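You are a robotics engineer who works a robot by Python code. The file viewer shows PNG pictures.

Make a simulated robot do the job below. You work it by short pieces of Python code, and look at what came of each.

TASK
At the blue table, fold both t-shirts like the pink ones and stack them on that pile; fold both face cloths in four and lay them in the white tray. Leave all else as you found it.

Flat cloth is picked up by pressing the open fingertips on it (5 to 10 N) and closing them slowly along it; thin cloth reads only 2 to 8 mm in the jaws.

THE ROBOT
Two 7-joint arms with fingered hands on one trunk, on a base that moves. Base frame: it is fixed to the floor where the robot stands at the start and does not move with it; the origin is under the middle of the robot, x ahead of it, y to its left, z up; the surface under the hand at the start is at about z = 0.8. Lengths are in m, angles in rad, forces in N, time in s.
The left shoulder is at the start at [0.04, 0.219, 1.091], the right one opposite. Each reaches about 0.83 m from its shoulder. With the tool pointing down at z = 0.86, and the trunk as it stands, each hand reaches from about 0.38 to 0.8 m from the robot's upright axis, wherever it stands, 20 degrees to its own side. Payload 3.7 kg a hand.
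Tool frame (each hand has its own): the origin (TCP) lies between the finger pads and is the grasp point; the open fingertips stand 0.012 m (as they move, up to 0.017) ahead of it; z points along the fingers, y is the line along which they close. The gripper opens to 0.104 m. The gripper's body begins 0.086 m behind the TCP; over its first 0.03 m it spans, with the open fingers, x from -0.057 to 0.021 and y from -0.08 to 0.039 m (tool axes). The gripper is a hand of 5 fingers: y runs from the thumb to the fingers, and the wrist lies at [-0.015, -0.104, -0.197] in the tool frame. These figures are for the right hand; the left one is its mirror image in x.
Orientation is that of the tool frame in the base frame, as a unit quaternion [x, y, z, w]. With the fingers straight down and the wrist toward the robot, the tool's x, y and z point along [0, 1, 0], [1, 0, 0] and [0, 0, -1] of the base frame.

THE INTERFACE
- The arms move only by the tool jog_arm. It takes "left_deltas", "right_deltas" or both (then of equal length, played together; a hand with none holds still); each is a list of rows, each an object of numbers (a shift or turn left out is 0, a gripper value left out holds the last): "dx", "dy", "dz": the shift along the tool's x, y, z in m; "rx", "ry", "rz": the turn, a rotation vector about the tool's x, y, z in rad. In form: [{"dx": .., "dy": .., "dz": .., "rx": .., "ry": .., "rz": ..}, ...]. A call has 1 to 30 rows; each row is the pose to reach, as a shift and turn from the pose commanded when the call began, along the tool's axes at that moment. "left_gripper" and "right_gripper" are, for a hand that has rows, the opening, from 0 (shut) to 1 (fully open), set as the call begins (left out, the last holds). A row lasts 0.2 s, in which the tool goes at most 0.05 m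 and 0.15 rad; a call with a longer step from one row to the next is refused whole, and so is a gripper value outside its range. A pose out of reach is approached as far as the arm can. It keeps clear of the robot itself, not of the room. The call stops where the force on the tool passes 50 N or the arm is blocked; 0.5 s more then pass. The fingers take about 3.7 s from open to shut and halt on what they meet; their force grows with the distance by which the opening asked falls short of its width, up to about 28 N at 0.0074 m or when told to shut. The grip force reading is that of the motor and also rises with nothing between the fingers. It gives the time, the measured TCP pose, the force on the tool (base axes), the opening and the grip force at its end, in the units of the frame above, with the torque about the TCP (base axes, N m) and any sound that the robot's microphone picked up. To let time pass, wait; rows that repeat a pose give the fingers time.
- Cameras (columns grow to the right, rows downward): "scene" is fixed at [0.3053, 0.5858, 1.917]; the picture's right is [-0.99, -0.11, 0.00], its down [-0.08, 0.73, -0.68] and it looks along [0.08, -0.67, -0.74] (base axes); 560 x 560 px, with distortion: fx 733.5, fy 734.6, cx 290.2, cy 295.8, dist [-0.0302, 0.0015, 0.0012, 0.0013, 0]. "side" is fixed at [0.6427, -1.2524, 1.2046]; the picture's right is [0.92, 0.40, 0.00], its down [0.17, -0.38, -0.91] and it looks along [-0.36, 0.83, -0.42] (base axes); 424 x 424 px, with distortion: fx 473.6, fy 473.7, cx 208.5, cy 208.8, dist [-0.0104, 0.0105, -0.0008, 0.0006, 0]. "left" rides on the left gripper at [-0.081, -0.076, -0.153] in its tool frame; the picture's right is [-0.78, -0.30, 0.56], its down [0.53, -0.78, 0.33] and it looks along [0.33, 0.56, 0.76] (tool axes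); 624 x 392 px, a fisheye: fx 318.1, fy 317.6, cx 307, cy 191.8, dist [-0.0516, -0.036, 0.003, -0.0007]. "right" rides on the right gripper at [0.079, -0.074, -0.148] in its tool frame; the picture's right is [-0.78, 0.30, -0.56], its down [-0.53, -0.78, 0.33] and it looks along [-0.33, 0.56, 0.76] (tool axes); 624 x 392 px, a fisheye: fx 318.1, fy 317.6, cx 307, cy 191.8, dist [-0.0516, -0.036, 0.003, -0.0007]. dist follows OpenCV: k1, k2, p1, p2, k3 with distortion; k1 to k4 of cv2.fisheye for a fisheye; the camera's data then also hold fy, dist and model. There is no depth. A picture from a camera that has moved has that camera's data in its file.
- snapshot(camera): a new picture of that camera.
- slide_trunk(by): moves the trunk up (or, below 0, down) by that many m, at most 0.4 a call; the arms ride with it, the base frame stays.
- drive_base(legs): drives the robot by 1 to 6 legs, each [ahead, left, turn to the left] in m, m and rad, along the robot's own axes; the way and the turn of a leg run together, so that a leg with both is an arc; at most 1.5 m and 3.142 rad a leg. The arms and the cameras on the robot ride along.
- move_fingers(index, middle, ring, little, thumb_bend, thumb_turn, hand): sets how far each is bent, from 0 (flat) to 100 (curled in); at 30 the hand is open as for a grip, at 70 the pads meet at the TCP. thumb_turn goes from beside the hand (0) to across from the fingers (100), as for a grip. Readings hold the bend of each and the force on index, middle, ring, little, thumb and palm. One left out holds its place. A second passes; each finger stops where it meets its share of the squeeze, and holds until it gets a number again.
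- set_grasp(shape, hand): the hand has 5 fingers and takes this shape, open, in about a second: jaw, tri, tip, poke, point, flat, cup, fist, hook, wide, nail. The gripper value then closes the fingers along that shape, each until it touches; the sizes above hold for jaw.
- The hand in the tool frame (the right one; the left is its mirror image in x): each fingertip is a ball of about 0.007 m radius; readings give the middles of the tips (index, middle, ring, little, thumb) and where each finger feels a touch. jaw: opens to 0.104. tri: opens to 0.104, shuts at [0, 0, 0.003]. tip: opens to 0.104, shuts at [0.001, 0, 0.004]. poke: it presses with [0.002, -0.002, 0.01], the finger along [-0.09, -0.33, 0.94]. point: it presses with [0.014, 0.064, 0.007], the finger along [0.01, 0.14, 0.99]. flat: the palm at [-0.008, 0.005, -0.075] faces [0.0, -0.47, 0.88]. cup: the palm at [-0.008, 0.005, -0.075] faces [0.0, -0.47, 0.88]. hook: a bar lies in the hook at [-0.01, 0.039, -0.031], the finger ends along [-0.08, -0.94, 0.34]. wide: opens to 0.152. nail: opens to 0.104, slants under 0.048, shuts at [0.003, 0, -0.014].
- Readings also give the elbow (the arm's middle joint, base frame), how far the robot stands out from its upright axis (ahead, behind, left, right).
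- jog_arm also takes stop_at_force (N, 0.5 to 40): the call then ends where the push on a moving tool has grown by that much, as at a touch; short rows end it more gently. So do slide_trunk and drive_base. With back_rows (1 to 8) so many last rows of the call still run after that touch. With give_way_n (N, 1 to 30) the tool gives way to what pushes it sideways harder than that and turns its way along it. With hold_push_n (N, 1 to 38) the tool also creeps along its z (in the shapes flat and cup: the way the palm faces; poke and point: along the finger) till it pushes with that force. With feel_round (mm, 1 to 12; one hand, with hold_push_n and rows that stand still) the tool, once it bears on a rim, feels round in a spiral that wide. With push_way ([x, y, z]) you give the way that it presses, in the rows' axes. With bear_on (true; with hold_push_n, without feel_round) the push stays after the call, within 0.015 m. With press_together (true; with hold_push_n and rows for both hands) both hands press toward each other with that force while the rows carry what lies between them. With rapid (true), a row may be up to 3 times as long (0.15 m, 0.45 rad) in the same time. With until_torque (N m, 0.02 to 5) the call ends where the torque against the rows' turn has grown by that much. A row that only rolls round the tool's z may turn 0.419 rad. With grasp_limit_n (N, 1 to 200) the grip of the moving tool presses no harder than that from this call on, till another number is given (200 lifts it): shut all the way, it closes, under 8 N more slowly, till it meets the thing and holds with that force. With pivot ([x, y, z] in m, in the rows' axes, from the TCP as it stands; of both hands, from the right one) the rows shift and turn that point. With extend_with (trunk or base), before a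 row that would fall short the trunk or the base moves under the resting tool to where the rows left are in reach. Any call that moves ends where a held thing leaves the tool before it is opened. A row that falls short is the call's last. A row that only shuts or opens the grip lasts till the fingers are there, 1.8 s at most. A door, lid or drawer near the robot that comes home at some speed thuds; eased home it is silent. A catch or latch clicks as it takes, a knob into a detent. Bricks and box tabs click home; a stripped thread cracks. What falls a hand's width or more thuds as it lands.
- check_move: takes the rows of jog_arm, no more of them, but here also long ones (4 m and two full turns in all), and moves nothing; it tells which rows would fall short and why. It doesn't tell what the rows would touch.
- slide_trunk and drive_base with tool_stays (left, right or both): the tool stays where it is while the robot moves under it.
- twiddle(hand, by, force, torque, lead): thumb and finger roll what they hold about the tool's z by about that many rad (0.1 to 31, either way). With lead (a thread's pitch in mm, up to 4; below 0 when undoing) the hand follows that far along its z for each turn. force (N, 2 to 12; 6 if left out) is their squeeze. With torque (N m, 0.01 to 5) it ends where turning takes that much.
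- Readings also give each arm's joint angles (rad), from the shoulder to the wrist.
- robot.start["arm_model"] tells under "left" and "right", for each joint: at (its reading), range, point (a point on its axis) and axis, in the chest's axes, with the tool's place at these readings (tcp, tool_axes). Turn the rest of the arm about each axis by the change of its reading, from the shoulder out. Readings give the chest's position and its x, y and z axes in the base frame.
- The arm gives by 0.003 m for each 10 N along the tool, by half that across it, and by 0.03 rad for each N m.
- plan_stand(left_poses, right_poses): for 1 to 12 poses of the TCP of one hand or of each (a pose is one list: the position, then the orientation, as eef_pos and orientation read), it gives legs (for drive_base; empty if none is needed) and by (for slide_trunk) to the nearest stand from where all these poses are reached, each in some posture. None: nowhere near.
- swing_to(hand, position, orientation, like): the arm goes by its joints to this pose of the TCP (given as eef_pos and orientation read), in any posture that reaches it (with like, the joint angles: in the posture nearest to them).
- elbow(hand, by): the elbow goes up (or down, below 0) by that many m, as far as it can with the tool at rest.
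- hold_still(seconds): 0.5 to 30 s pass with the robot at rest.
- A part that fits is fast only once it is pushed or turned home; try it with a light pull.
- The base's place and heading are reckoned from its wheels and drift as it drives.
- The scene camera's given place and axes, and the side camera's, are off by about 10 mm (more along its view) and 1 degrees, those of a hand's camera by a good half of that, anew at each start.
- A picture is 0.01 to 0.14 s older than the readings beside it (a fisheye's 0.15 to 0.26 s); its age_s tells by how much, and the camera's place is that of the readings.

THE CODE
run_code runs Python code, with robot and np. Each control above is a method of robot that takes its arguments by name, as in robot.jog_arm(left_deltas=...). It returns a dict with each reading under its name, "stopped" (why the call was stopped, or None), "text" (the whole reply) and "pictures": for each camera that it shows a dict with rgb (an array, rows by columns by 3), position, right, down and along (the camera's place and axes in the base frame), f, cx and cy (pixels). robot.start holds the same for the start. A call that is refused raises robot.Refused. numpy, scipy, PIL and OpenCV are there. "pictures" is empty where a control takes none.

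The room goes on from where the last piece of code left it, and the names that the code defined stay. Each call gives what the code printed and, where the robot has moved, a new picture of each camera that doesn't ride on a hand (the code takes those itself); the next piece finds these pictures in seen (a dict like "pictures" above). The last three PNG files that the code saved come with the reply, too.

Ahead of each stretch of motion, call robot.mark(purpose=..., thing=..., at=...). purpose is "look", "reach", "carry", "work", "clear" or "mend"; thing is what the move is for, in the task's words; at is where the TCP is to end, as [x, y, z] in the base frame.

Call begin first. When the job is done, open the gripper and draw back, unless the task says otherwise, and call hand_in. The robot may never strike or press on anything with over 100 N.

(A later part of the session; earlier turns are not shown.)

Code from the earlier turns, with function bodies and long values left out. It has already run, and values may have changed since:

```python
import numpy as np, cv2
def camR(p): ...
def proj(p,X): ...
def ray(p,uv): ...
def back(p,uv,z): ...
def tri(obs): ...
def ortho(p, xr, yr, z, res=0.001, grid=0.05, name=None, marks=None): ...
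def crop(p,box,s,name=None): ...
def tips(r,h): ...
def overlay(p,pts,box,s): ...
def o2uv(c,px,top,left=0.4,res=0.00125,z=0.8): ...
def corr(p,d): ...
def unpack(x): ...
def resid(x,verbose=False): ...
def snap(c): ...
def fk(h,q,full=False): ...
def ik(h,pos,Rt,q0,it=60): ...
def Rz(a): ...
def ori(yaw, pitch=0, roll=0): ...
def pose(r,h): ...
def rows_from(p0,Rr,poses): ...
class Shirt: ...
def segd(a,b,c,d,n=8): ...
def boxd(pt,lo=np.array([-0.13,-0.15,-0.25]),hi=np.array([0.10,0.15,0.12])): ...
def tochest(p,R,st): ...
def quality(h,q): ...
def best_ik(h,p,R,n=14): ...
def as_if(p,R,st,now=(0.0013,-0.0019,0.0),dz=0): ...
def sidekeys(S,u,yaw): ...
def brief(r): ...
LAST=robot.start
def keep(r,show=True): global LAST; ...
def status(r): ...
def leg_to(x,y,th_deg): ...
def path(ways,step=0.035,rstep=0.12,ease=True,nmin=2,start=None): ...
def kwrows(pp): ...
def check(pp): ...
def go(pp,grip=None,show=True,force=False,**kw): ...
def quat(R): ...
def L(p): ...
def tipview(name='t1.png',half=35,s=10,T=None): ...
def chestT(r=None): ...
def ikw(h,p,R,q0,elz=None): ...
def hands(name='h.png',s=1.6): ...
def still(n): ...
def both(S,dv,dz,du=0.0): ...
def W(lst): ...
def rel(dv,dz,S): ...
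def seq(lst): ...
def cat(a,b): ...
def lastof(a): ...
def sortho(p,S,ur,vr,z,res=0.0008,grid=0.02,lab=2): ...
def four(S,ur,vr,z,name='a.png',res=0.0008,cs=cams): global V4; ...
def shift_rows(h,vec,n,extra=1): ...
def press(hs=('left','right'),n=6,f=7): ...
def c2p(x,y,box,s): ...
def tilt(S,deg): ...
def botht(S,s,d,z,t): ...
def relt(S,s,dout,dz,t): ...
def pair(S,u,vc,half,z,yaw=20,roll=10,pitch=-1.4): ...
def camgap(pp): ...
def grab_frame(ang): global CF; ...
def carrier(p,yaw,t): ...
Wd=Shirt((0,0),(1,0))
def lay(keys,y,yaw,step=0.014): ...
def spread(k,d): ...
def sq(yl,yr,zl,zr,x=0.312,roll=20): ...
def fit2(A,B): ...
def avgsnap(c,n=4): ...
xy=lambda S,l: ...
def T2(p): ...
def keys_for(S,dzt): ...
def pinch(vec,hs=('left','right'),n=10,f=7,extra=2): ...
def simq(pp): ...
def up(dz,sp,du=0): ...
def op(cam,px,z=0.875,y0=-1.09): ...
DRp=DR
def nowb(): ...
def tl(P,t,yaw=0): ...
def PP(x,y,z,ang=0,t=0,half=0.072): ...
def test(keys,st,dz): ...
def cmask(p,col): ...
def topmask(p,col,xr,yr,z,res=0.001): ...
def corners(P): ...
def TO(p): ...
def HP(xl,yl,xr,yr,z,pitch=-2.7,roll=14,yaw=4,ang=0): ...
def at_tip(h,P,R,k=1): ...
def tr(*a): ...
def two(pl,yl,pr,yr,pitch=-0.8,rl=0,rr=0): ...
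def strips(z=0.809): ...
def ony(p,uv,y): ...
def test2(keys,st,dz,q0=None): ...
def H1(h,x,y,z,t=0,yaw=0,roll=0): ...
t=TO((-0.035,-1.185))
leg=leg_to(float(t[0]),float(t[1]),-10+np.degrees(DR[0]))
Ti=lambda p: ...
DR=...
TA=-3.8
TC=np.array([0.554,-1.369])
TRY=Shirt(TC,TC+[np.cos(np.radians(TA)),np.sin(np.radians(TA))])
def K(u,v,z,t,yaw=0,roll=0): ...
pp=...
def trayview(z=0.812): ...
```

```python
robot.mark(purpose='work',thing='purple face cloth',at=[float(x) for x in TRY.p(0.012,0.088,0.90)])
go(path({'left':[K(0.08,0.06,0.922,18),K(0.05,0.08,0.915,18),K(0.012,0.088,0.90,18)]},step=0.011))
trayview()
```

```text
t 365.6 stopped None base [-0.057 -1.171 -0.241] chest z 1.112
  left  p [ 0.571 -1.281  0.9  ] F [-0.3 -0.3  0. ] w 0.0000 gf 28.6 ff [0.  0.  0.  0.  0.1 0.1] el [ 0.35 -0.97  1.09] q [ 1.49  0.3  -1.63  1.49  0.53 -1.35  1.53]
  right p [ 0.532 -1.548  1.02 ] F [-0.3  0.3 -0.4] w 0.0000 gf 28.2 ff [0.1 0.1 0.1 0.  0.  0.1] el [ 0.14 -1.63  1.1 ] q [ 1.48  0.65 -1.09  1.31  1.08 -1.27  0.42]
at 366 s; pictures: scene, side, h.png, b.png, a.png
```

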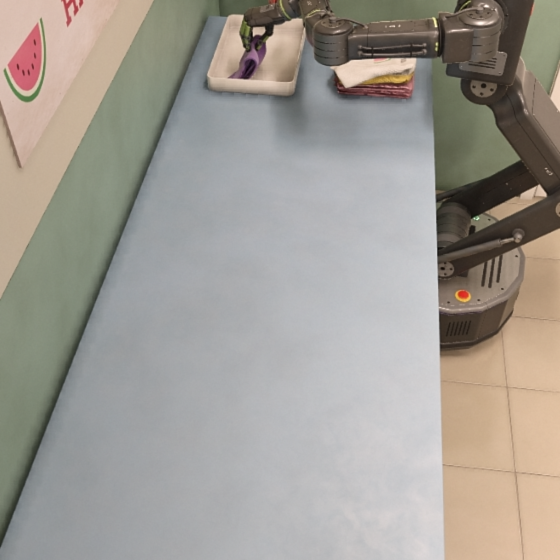

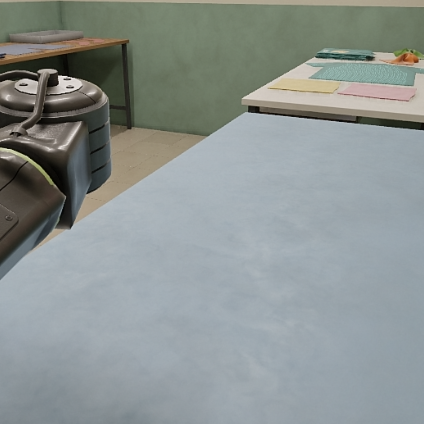

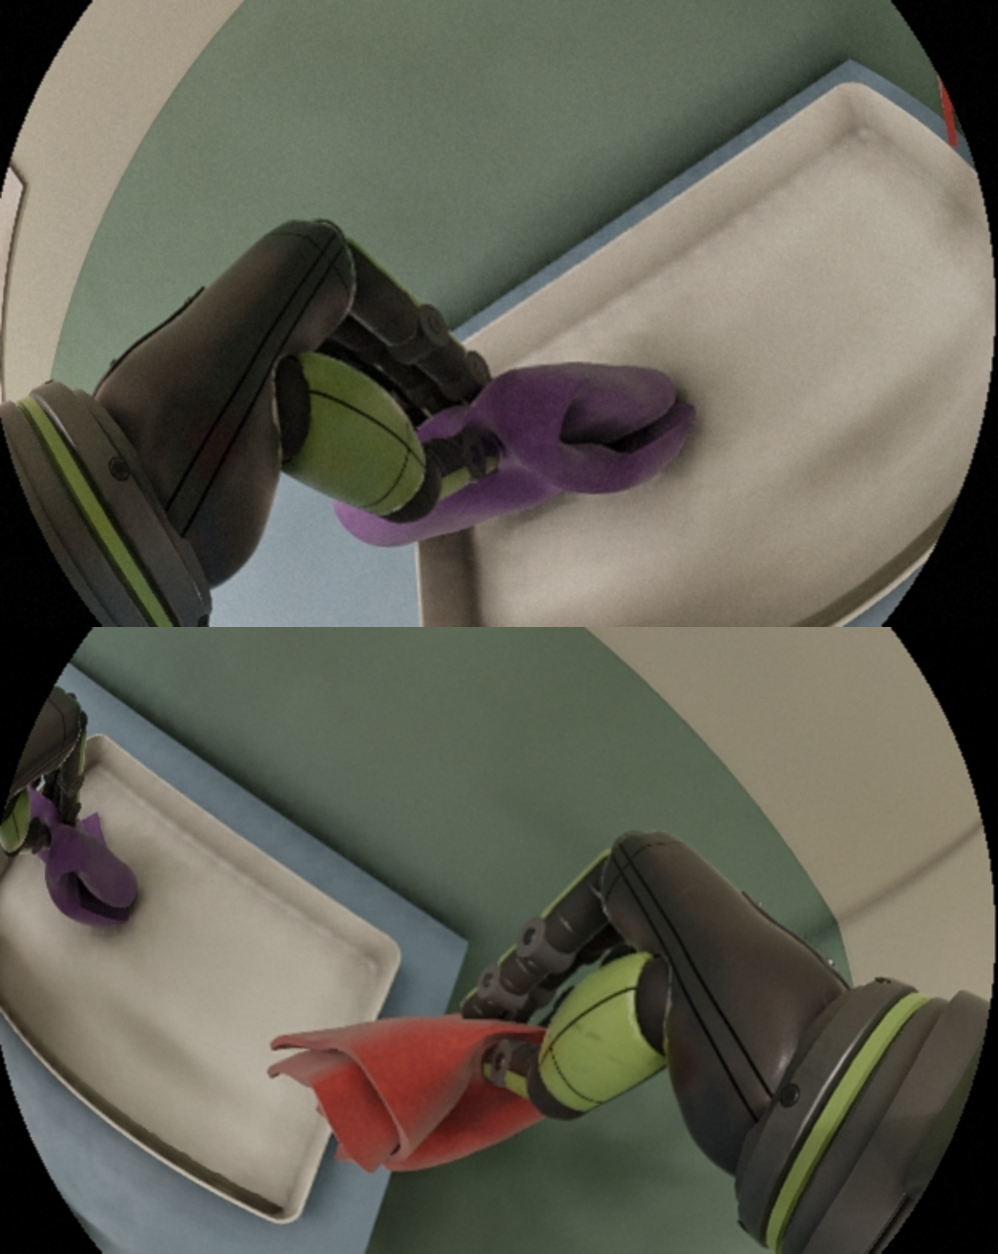

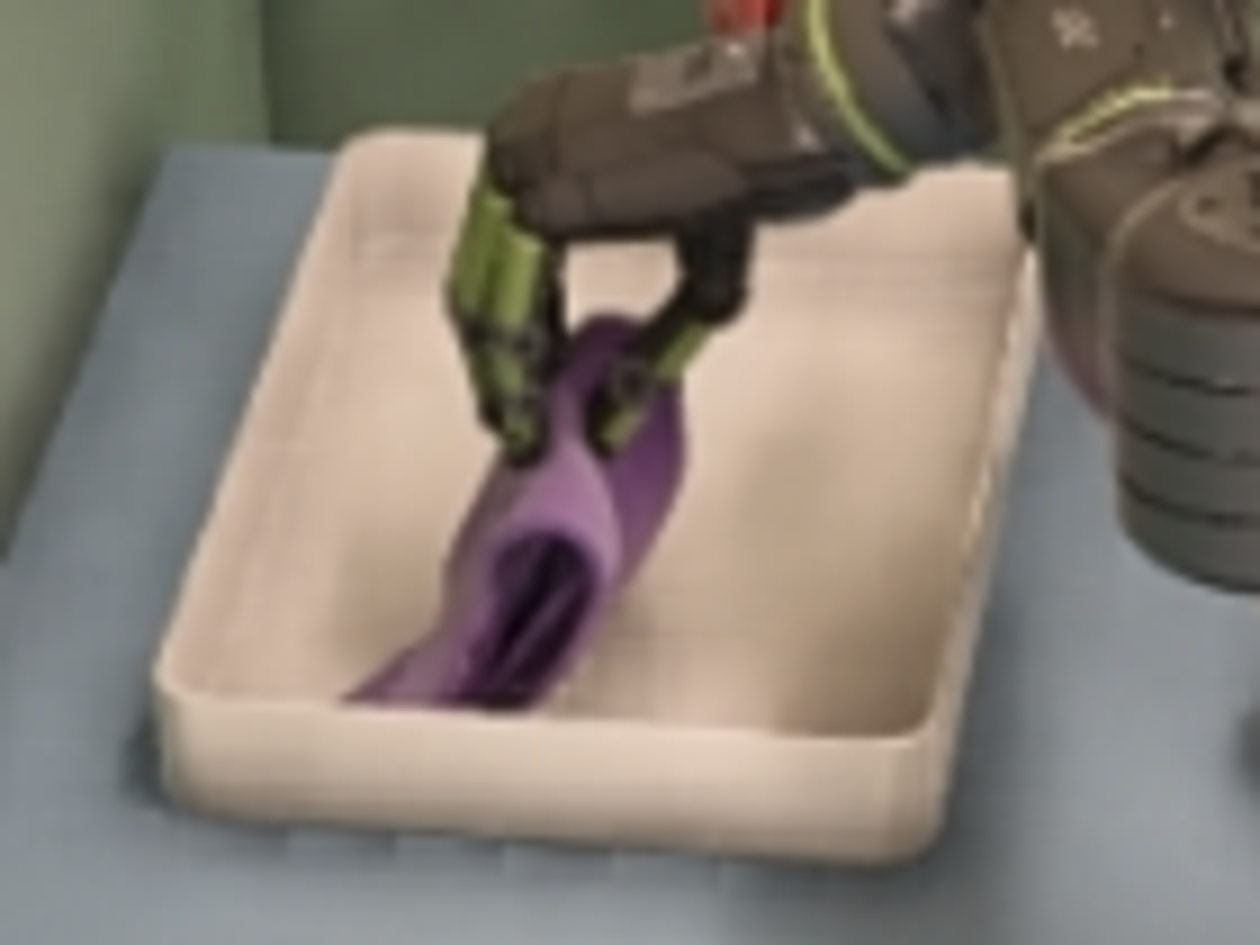

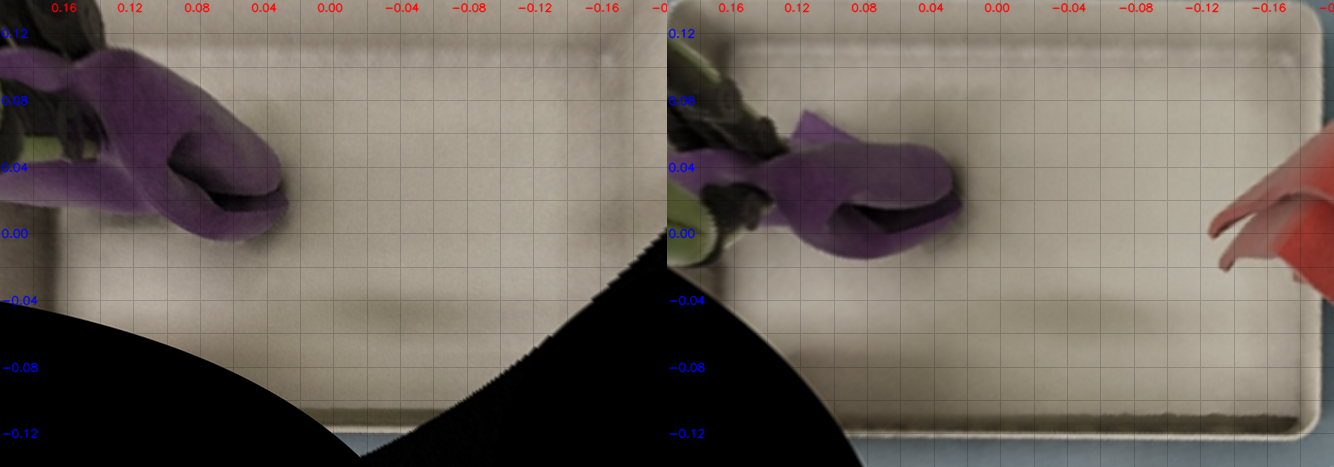

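```python
robot.mark(purpose='work',thing='purple face cloth',at=[float(x) for x in TRY.p(-0.04,0.084,0.84)])
go(path({'left':[K(-0.014,0.088,0.884,19),K(-0.033,0.086,0.861,20),K(-0.042,0.084,0.841,20)]},step=0.011))
print(tips(LAST,'left'))
trayview()
```

```text
t 367.9 stopped None base [-0.057 -1.171 -0.241] chest z 1.113
  left  p [ 0.518 -1.283  0.841] F [-0.8  0.3  0.7] w 0.0000 gf 28.3 ff [0.  0.  0.  0.  0.1 0. ] el [ 0.35 -0.97  1.05] q [ 1.37  0.3  -1.72  1.65  0.35 -1.45  1.72]
  right p [ 0.532 -1.548  1.02 ] F [-0.3  0.5 -0.4] w 0.0000 gf 28.1 ff [0.  0.1 0.  0.1 0.  0.1] el [ 0.14 -1.63  1.1 ] q [ 1.48  0.65 -1.09  1.31  1.07 -1.27  0.42]
[[ 0.518 -1.289  0.838]
 [ 0.523 -1.27   0.837]
 [ 0.522 -1.255  0.84 ]
 [ 0.518 -1.24   0.852]
 [ 0.503 -1.277  0.833]]
at 368 s; pictures: scene, side, h.png, b.png, a.png
```

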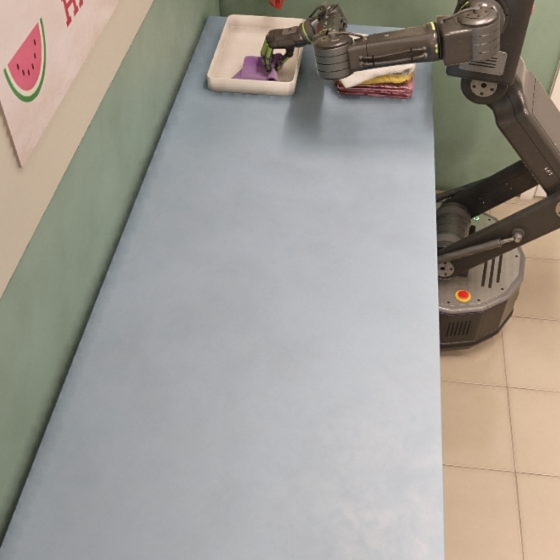

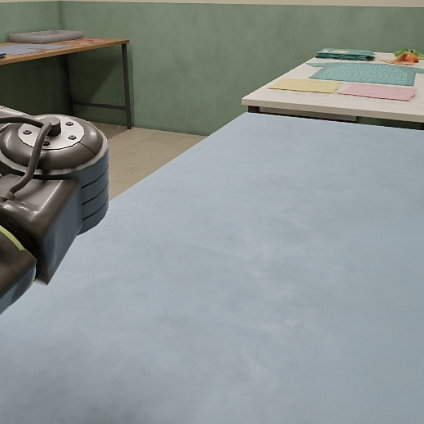

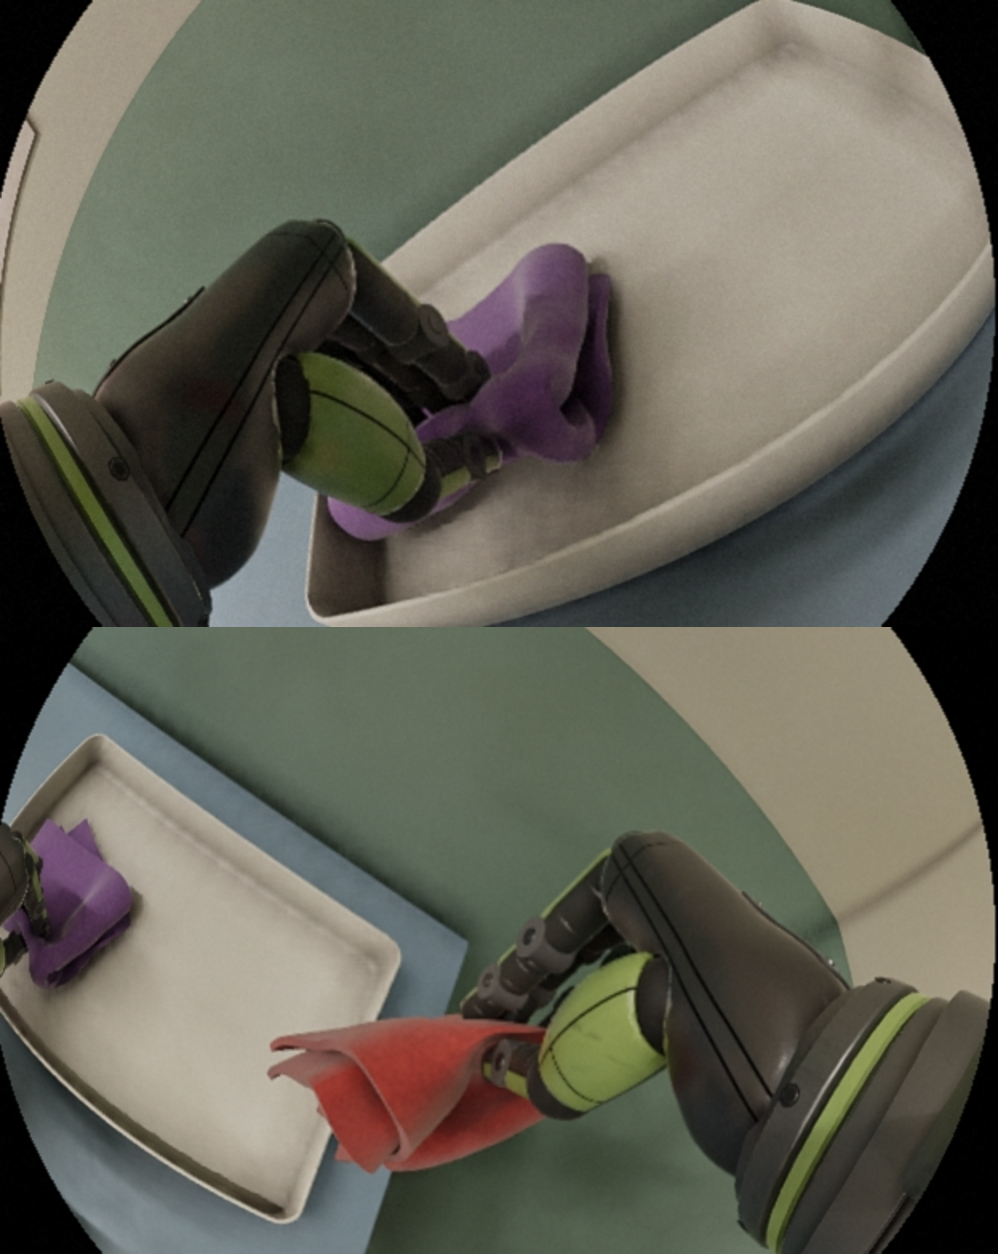

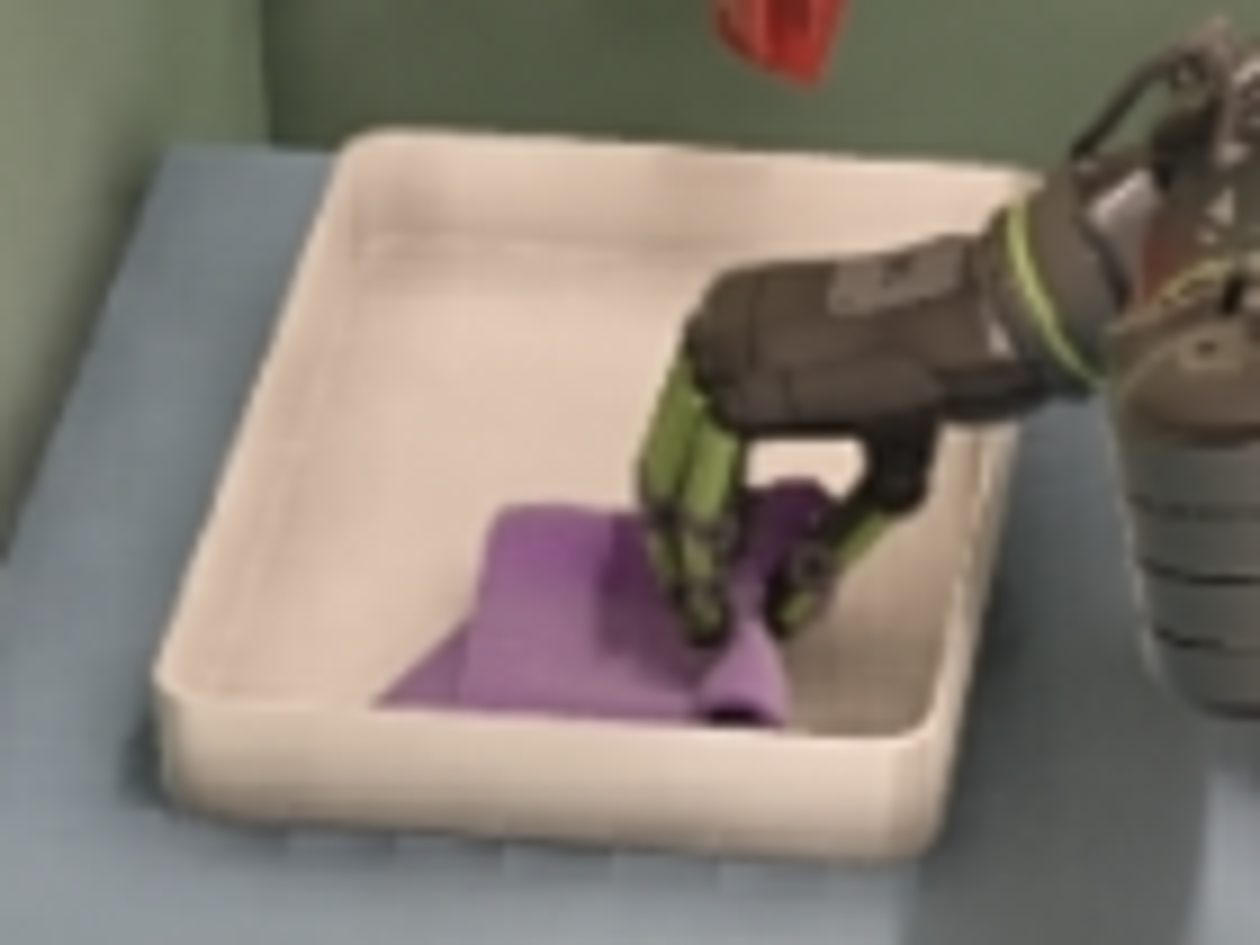

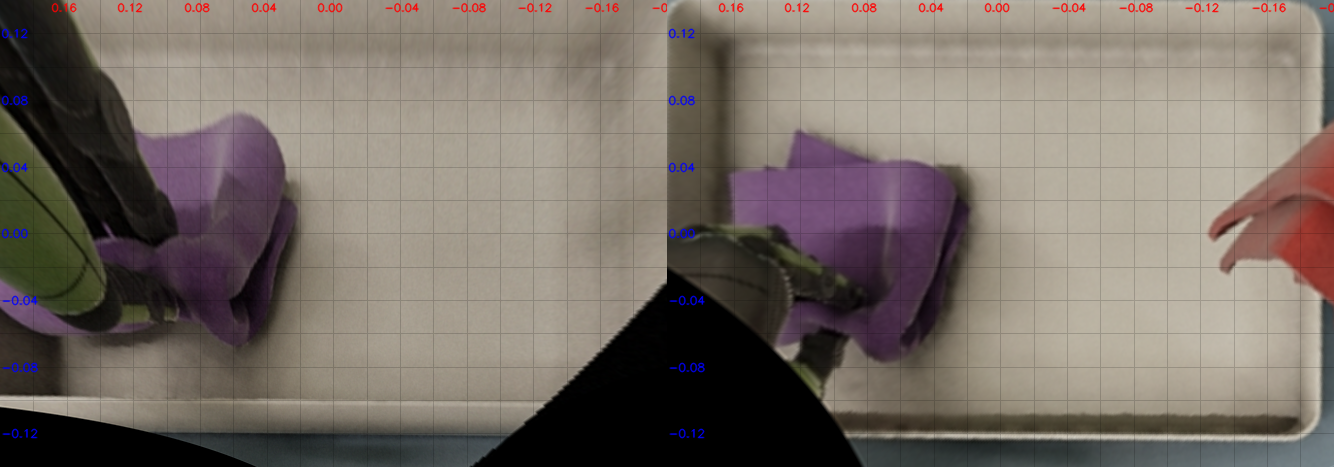

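```python
robot.mark(purpose='work',thing='purple face cloth',at=[float(x) for x in TRY.p(-0.043,0.097,0.841)])
pp=path({'left':[K(-0.03,0.086,0.866,20,-2),K(-0.008,0.083,0.893,19,-11),K(-0.006,0.081,0.895,19,-19),K(-0.027,0.089,0.869,20,-22),K(-0.043,0.097,0.841,20,-22)]},step=0.012,rstep=0.07)
print(len(pp['left']),simq(pp)['left'][-1])
go(pp)
trayview()
```

```text
14 (array([ 1.375,  0.518, -1.719,  1.761,  0.331, -1.04 ,  1.47 ]), array([ 0.341, -0.899,  1.055]), np.float64(0.00010477642633662974))
t 371.5 stopped None base [-0.057 -1.171 -0.241] chest z 1.111
  left  p [ 0.518 -1.269  0.84 ] F [-0.8  0.2  0.4] w 0.0000 gf 28.2 ff [0.1 0.  0.1 0.1 0.  0. ] el [ 0.34 -0.9   1.05] q [ 1.38  0.52 -1.72  1.77  0.33 -1.04  1.47]
  right p [ 0.532 -1.548  1.02 ] F [-0.1  0.6 -0.5] w 0.0000 gf 27.8 ff [0.  0.  0.1 0.  0.  0. ] el [ 0.14 -1.63  1.1 ] q [ 1.48  0.65 -1.09  1.31  1.08 -1.27  0.42]
at 372 s; pictures: scene, side, h.png, b.png, a.png
```

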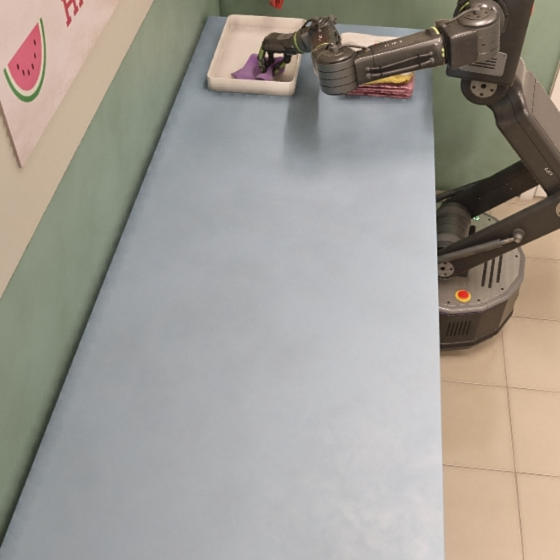

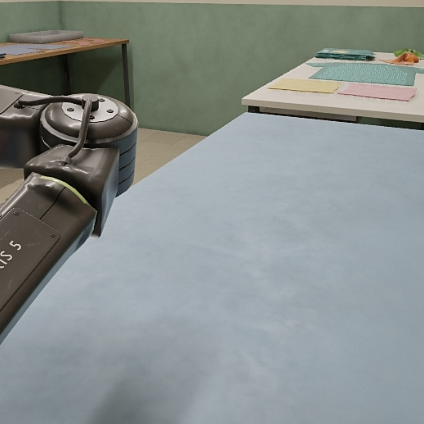

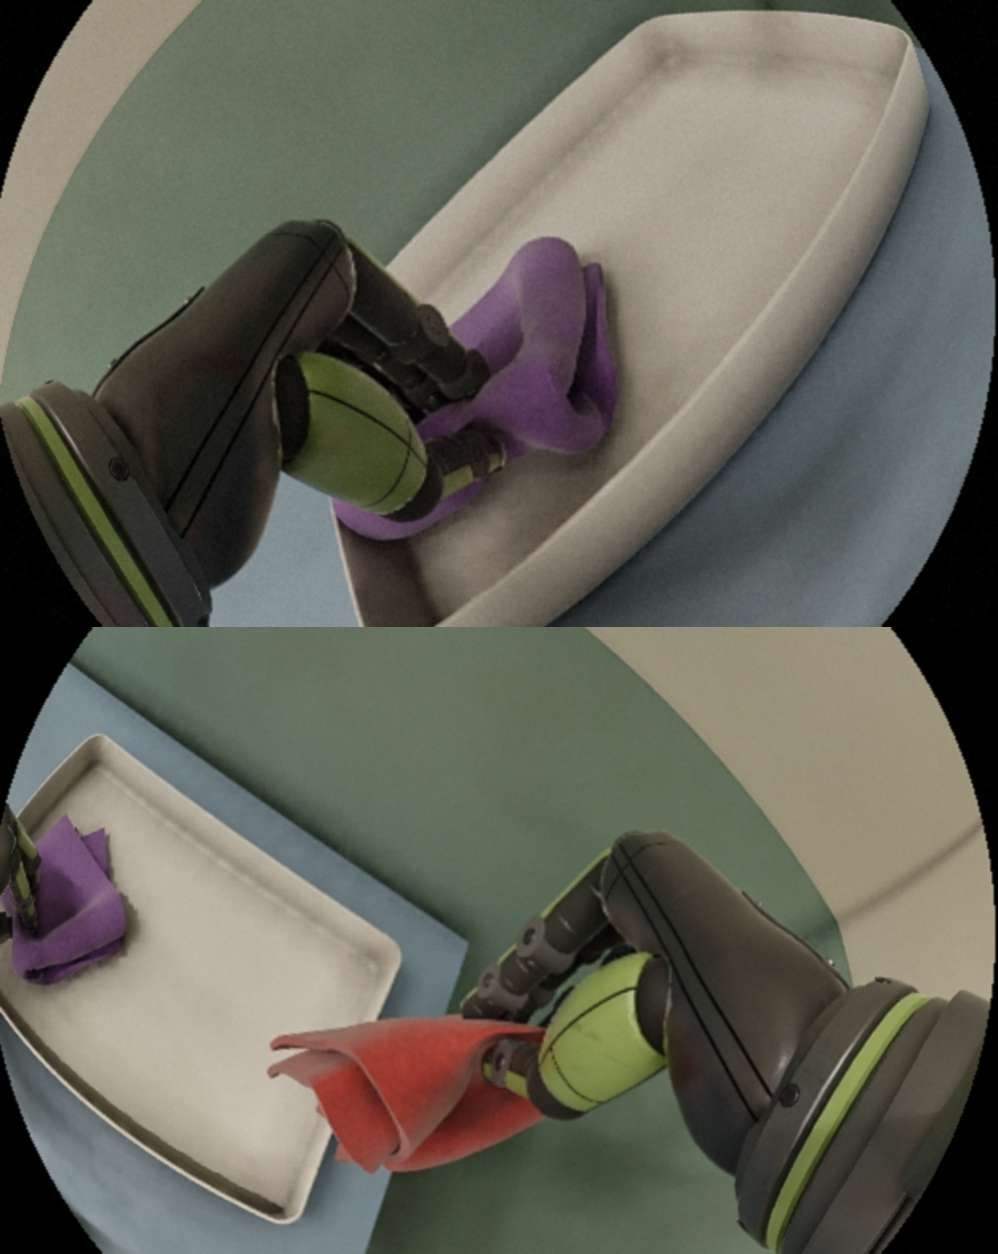

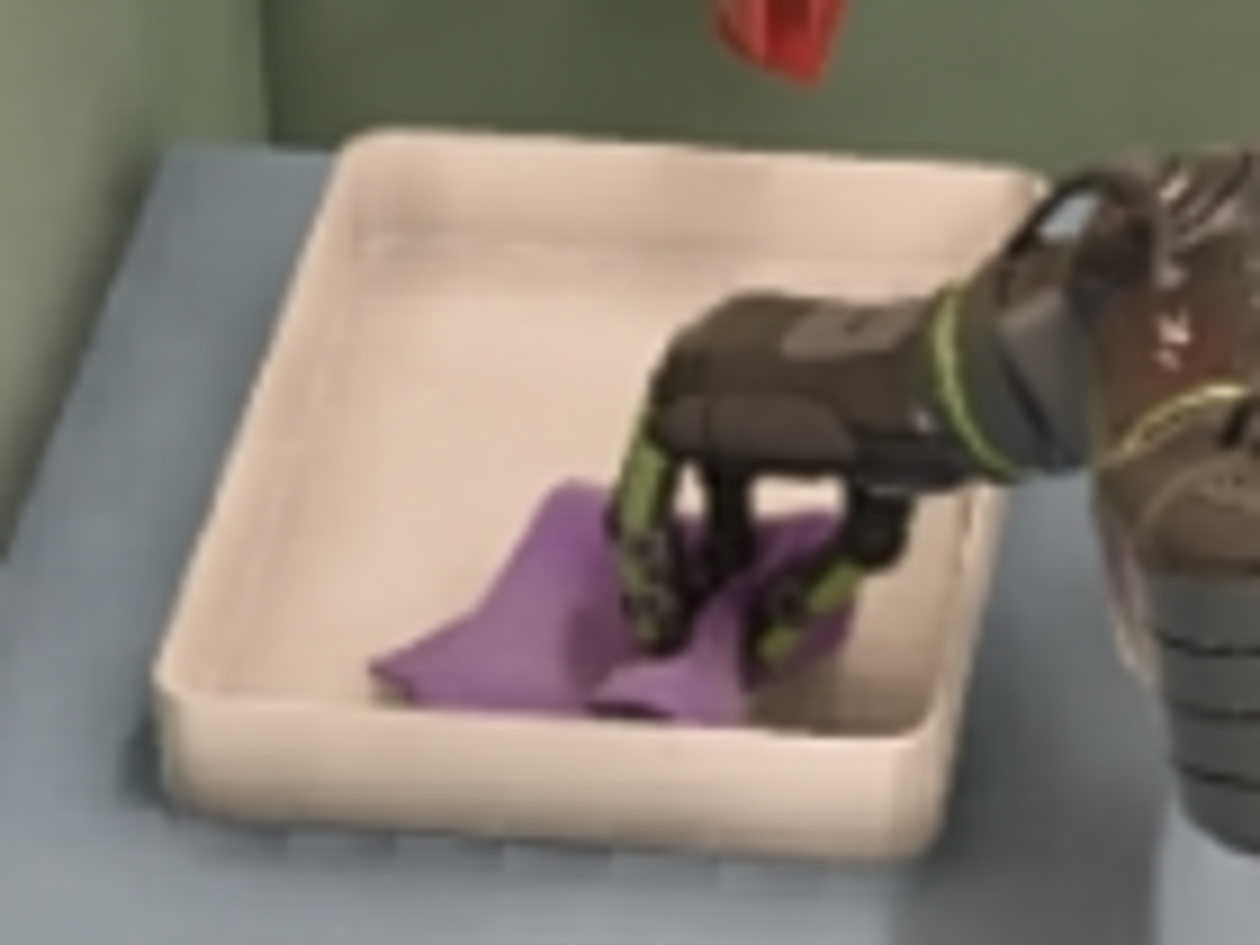

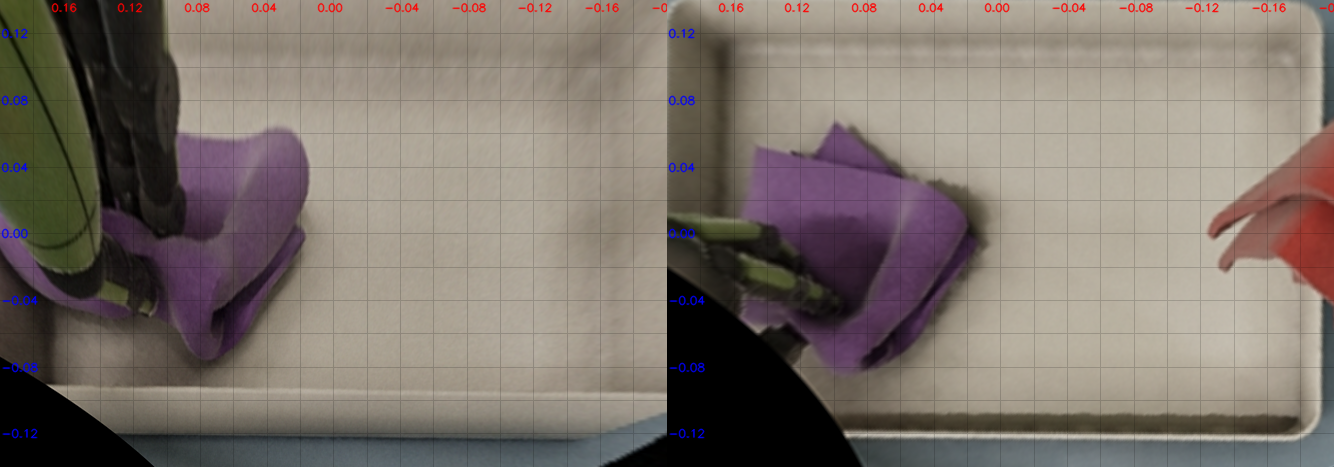

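```python
robot.mark(purpose='work',thing='purple face cloth',at=[float(x) for x in TRY.p(0.036,0.074,0.897)])
pp=path({'left':[K(-0.025,0.089,0.87,20,-18),K(0.008,0.078,0.902,18,-6),K(0.03,0.072,0.906,17,2),K(0.036,0.072,0.896,17,3)]},step=0.012,rstep=0.07)
go(pp)
trayview()
```

```text
t 374.2 stopped None base [-0.057 -1.171 -0.241] chest z 1.113
  left  p [ 0.595 -1.3    0.897] F [-0.8  0.2  0. ] w 0.0000 gf 27.9 ff [0.1 0.  0.1 0.  0.  0.1] el [ 0.35 -1.    1.08] q [ 1.47  0.2  -1.6   1.29  0.55 -1.33  1.49]
  right p [ 0.532 -1.548  1.02 ] F [-0.2  0.5 -0.5] w 0.0000 gf 28.5 ff [0.1 0.  0.  0.1 0.  0. ] el [ 0.14 -1.63  1.1 ] q [ 1.48  0.65 -1.09  1.31  1.07 -1.27  0.42]
at 374 s; pictures: scene, side, h.png, b.png, a.png
```

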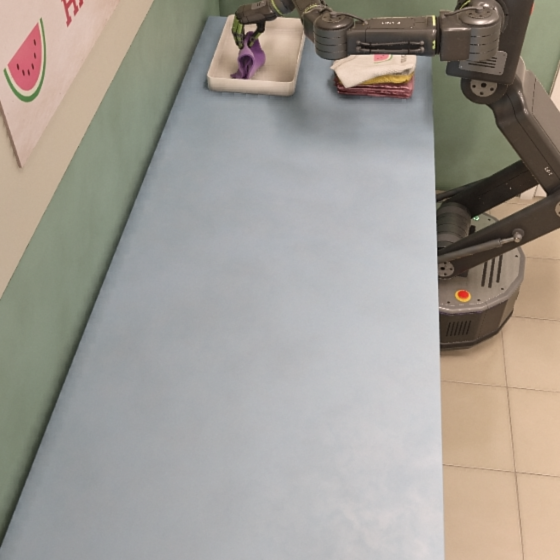

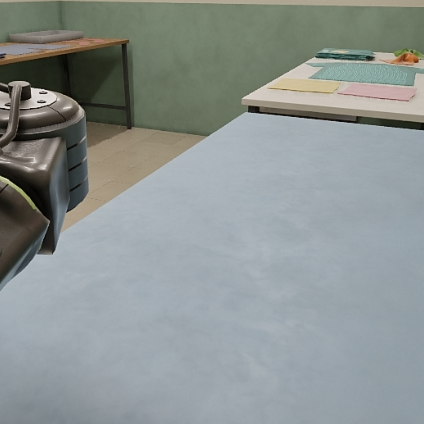

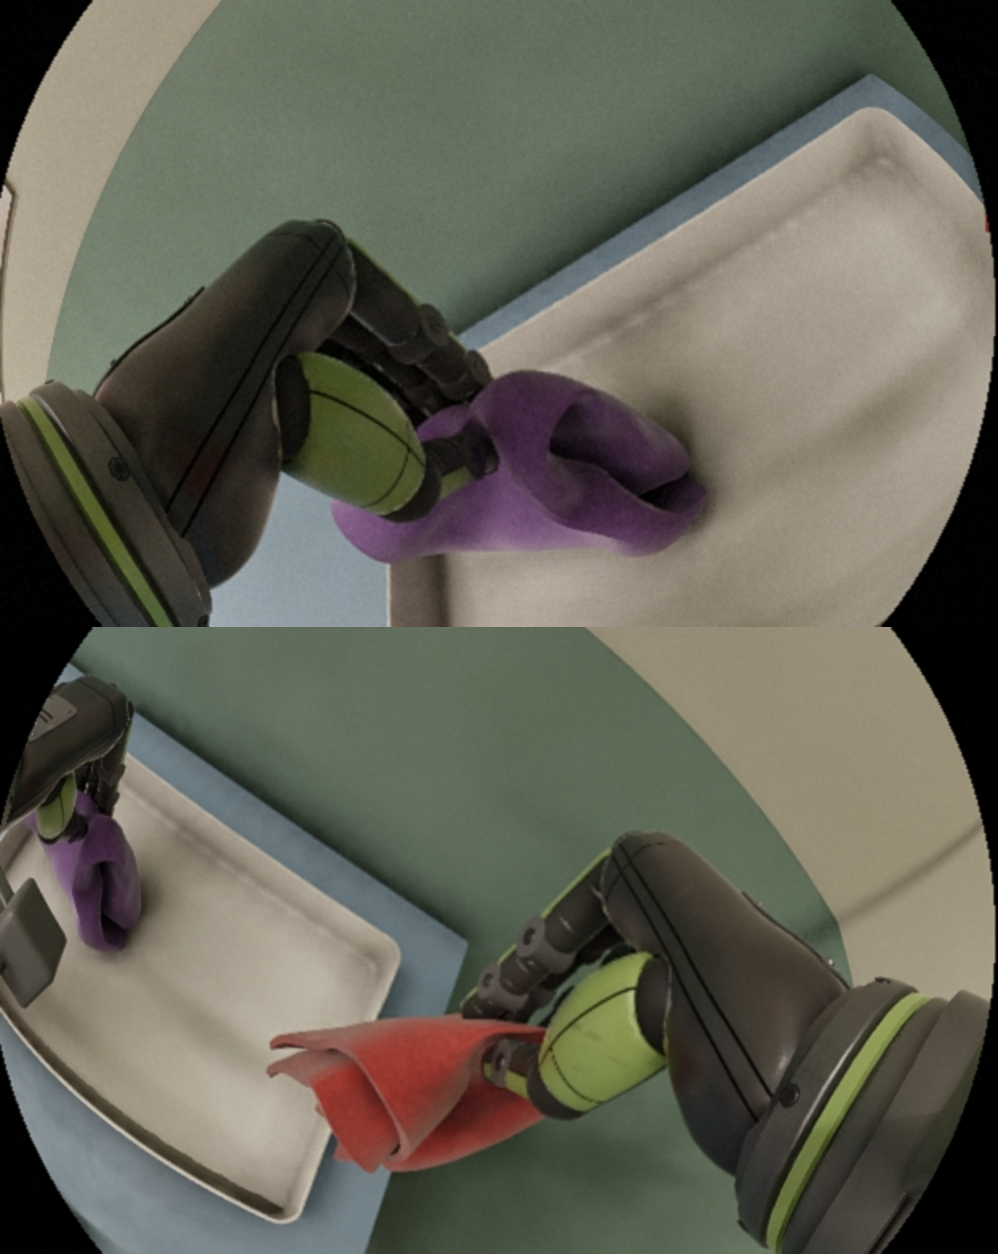

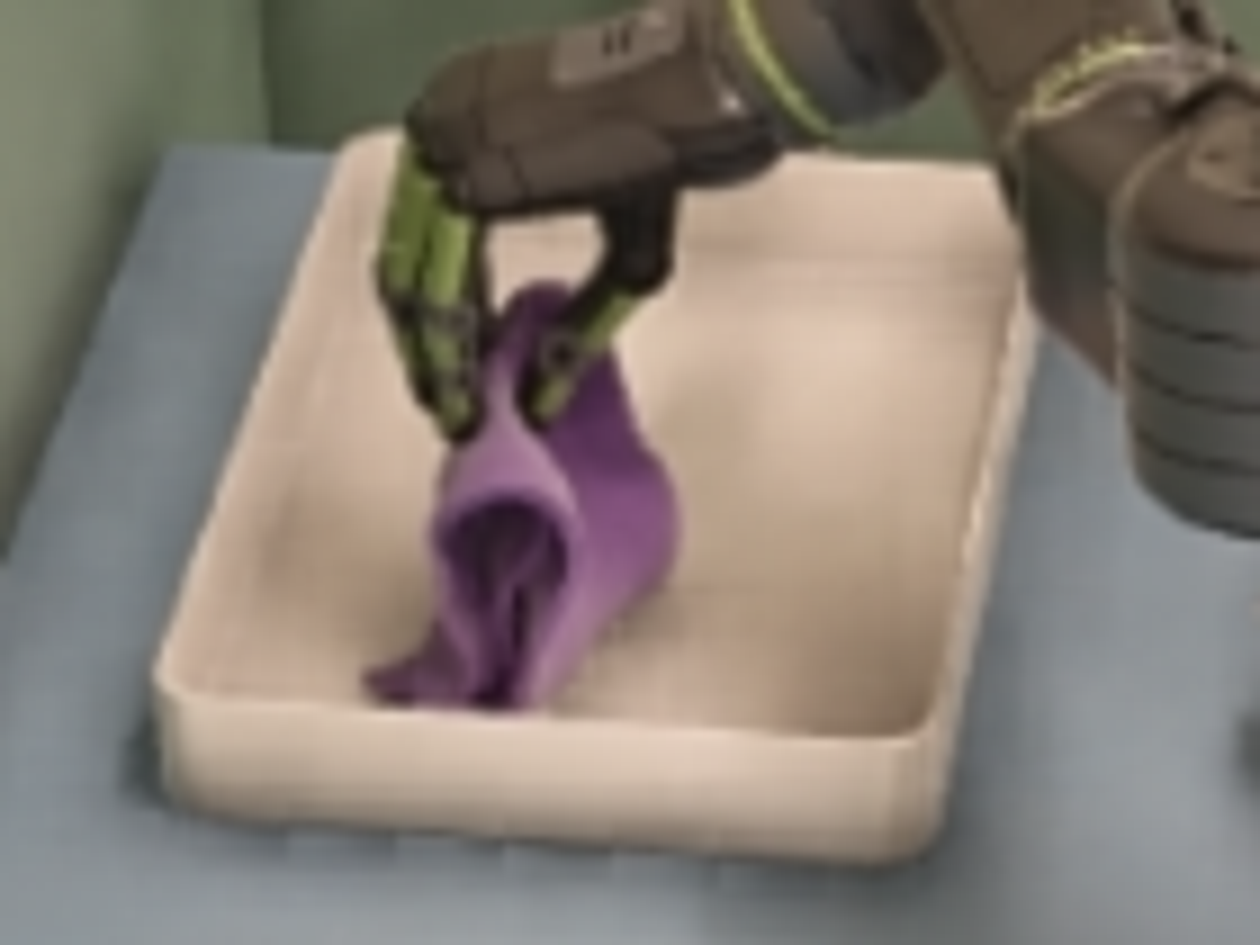

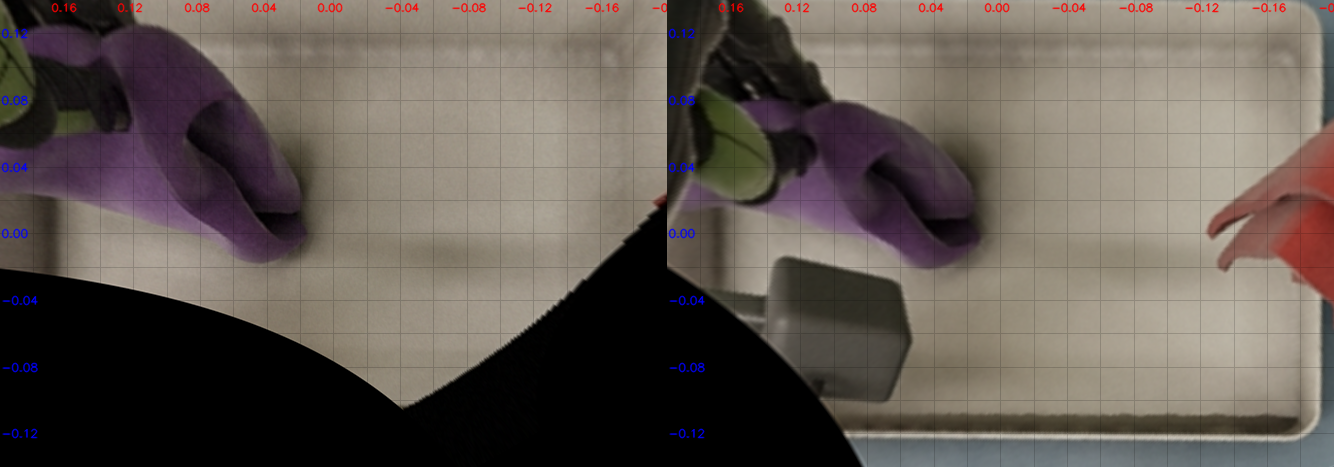

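```python
robot.mark(purpose='work',thing='purple face cloth',at=[float(x) for x in TRY.p(-0.032,0.09,0.841)])
pp=path({'left':[K(0.028,0.067,0.892,18,-18),K(0.002,0.072,0.872,19,-31),K(-0.031,0.089,0.841,20,-35)]},step=0.011,rstep=0.08)
print(len(pp['left']),simq(pp)['left'][-1])
go(pp)
trayview(0.818)
```

```text
13 (array([ 1.35 ,  0.565, -1.665,  1.677,  0.439, -0.751,  1.196]), array([ 0.336, -0.885,  1.05 ]), np.float64(0.00011183283916245333))
t 377.9 stopped None base [-0.057 -1.171 -0.241] chest z 1.112
  left  p [ 0.529 -1.278  0.84 ] F [-0.5  0.1  1.2] w 0.0000 gf 28.0 ff [0.1 0.  0.  0.1 0.  0. ] el [ 0.33 -0.88  1.05] q [ 1.36  0.56 -1.67  1.68  0.45 -0.75  1.2 ]
  right p [ 0.533 -1.547  1.02 ] F [-0.2  0.2 -0.4] w 0.0000 gf 27.8 ff [0.  0.  0.  0.  0.1 0. ] el [ 0.14 -1.63  1.1 ] q [ 1.48  0.65 -1.09  1.31  1.08 -1.27  0.42]
at 378 s; pictures: scene, side, h.png, b.png, a.png
```

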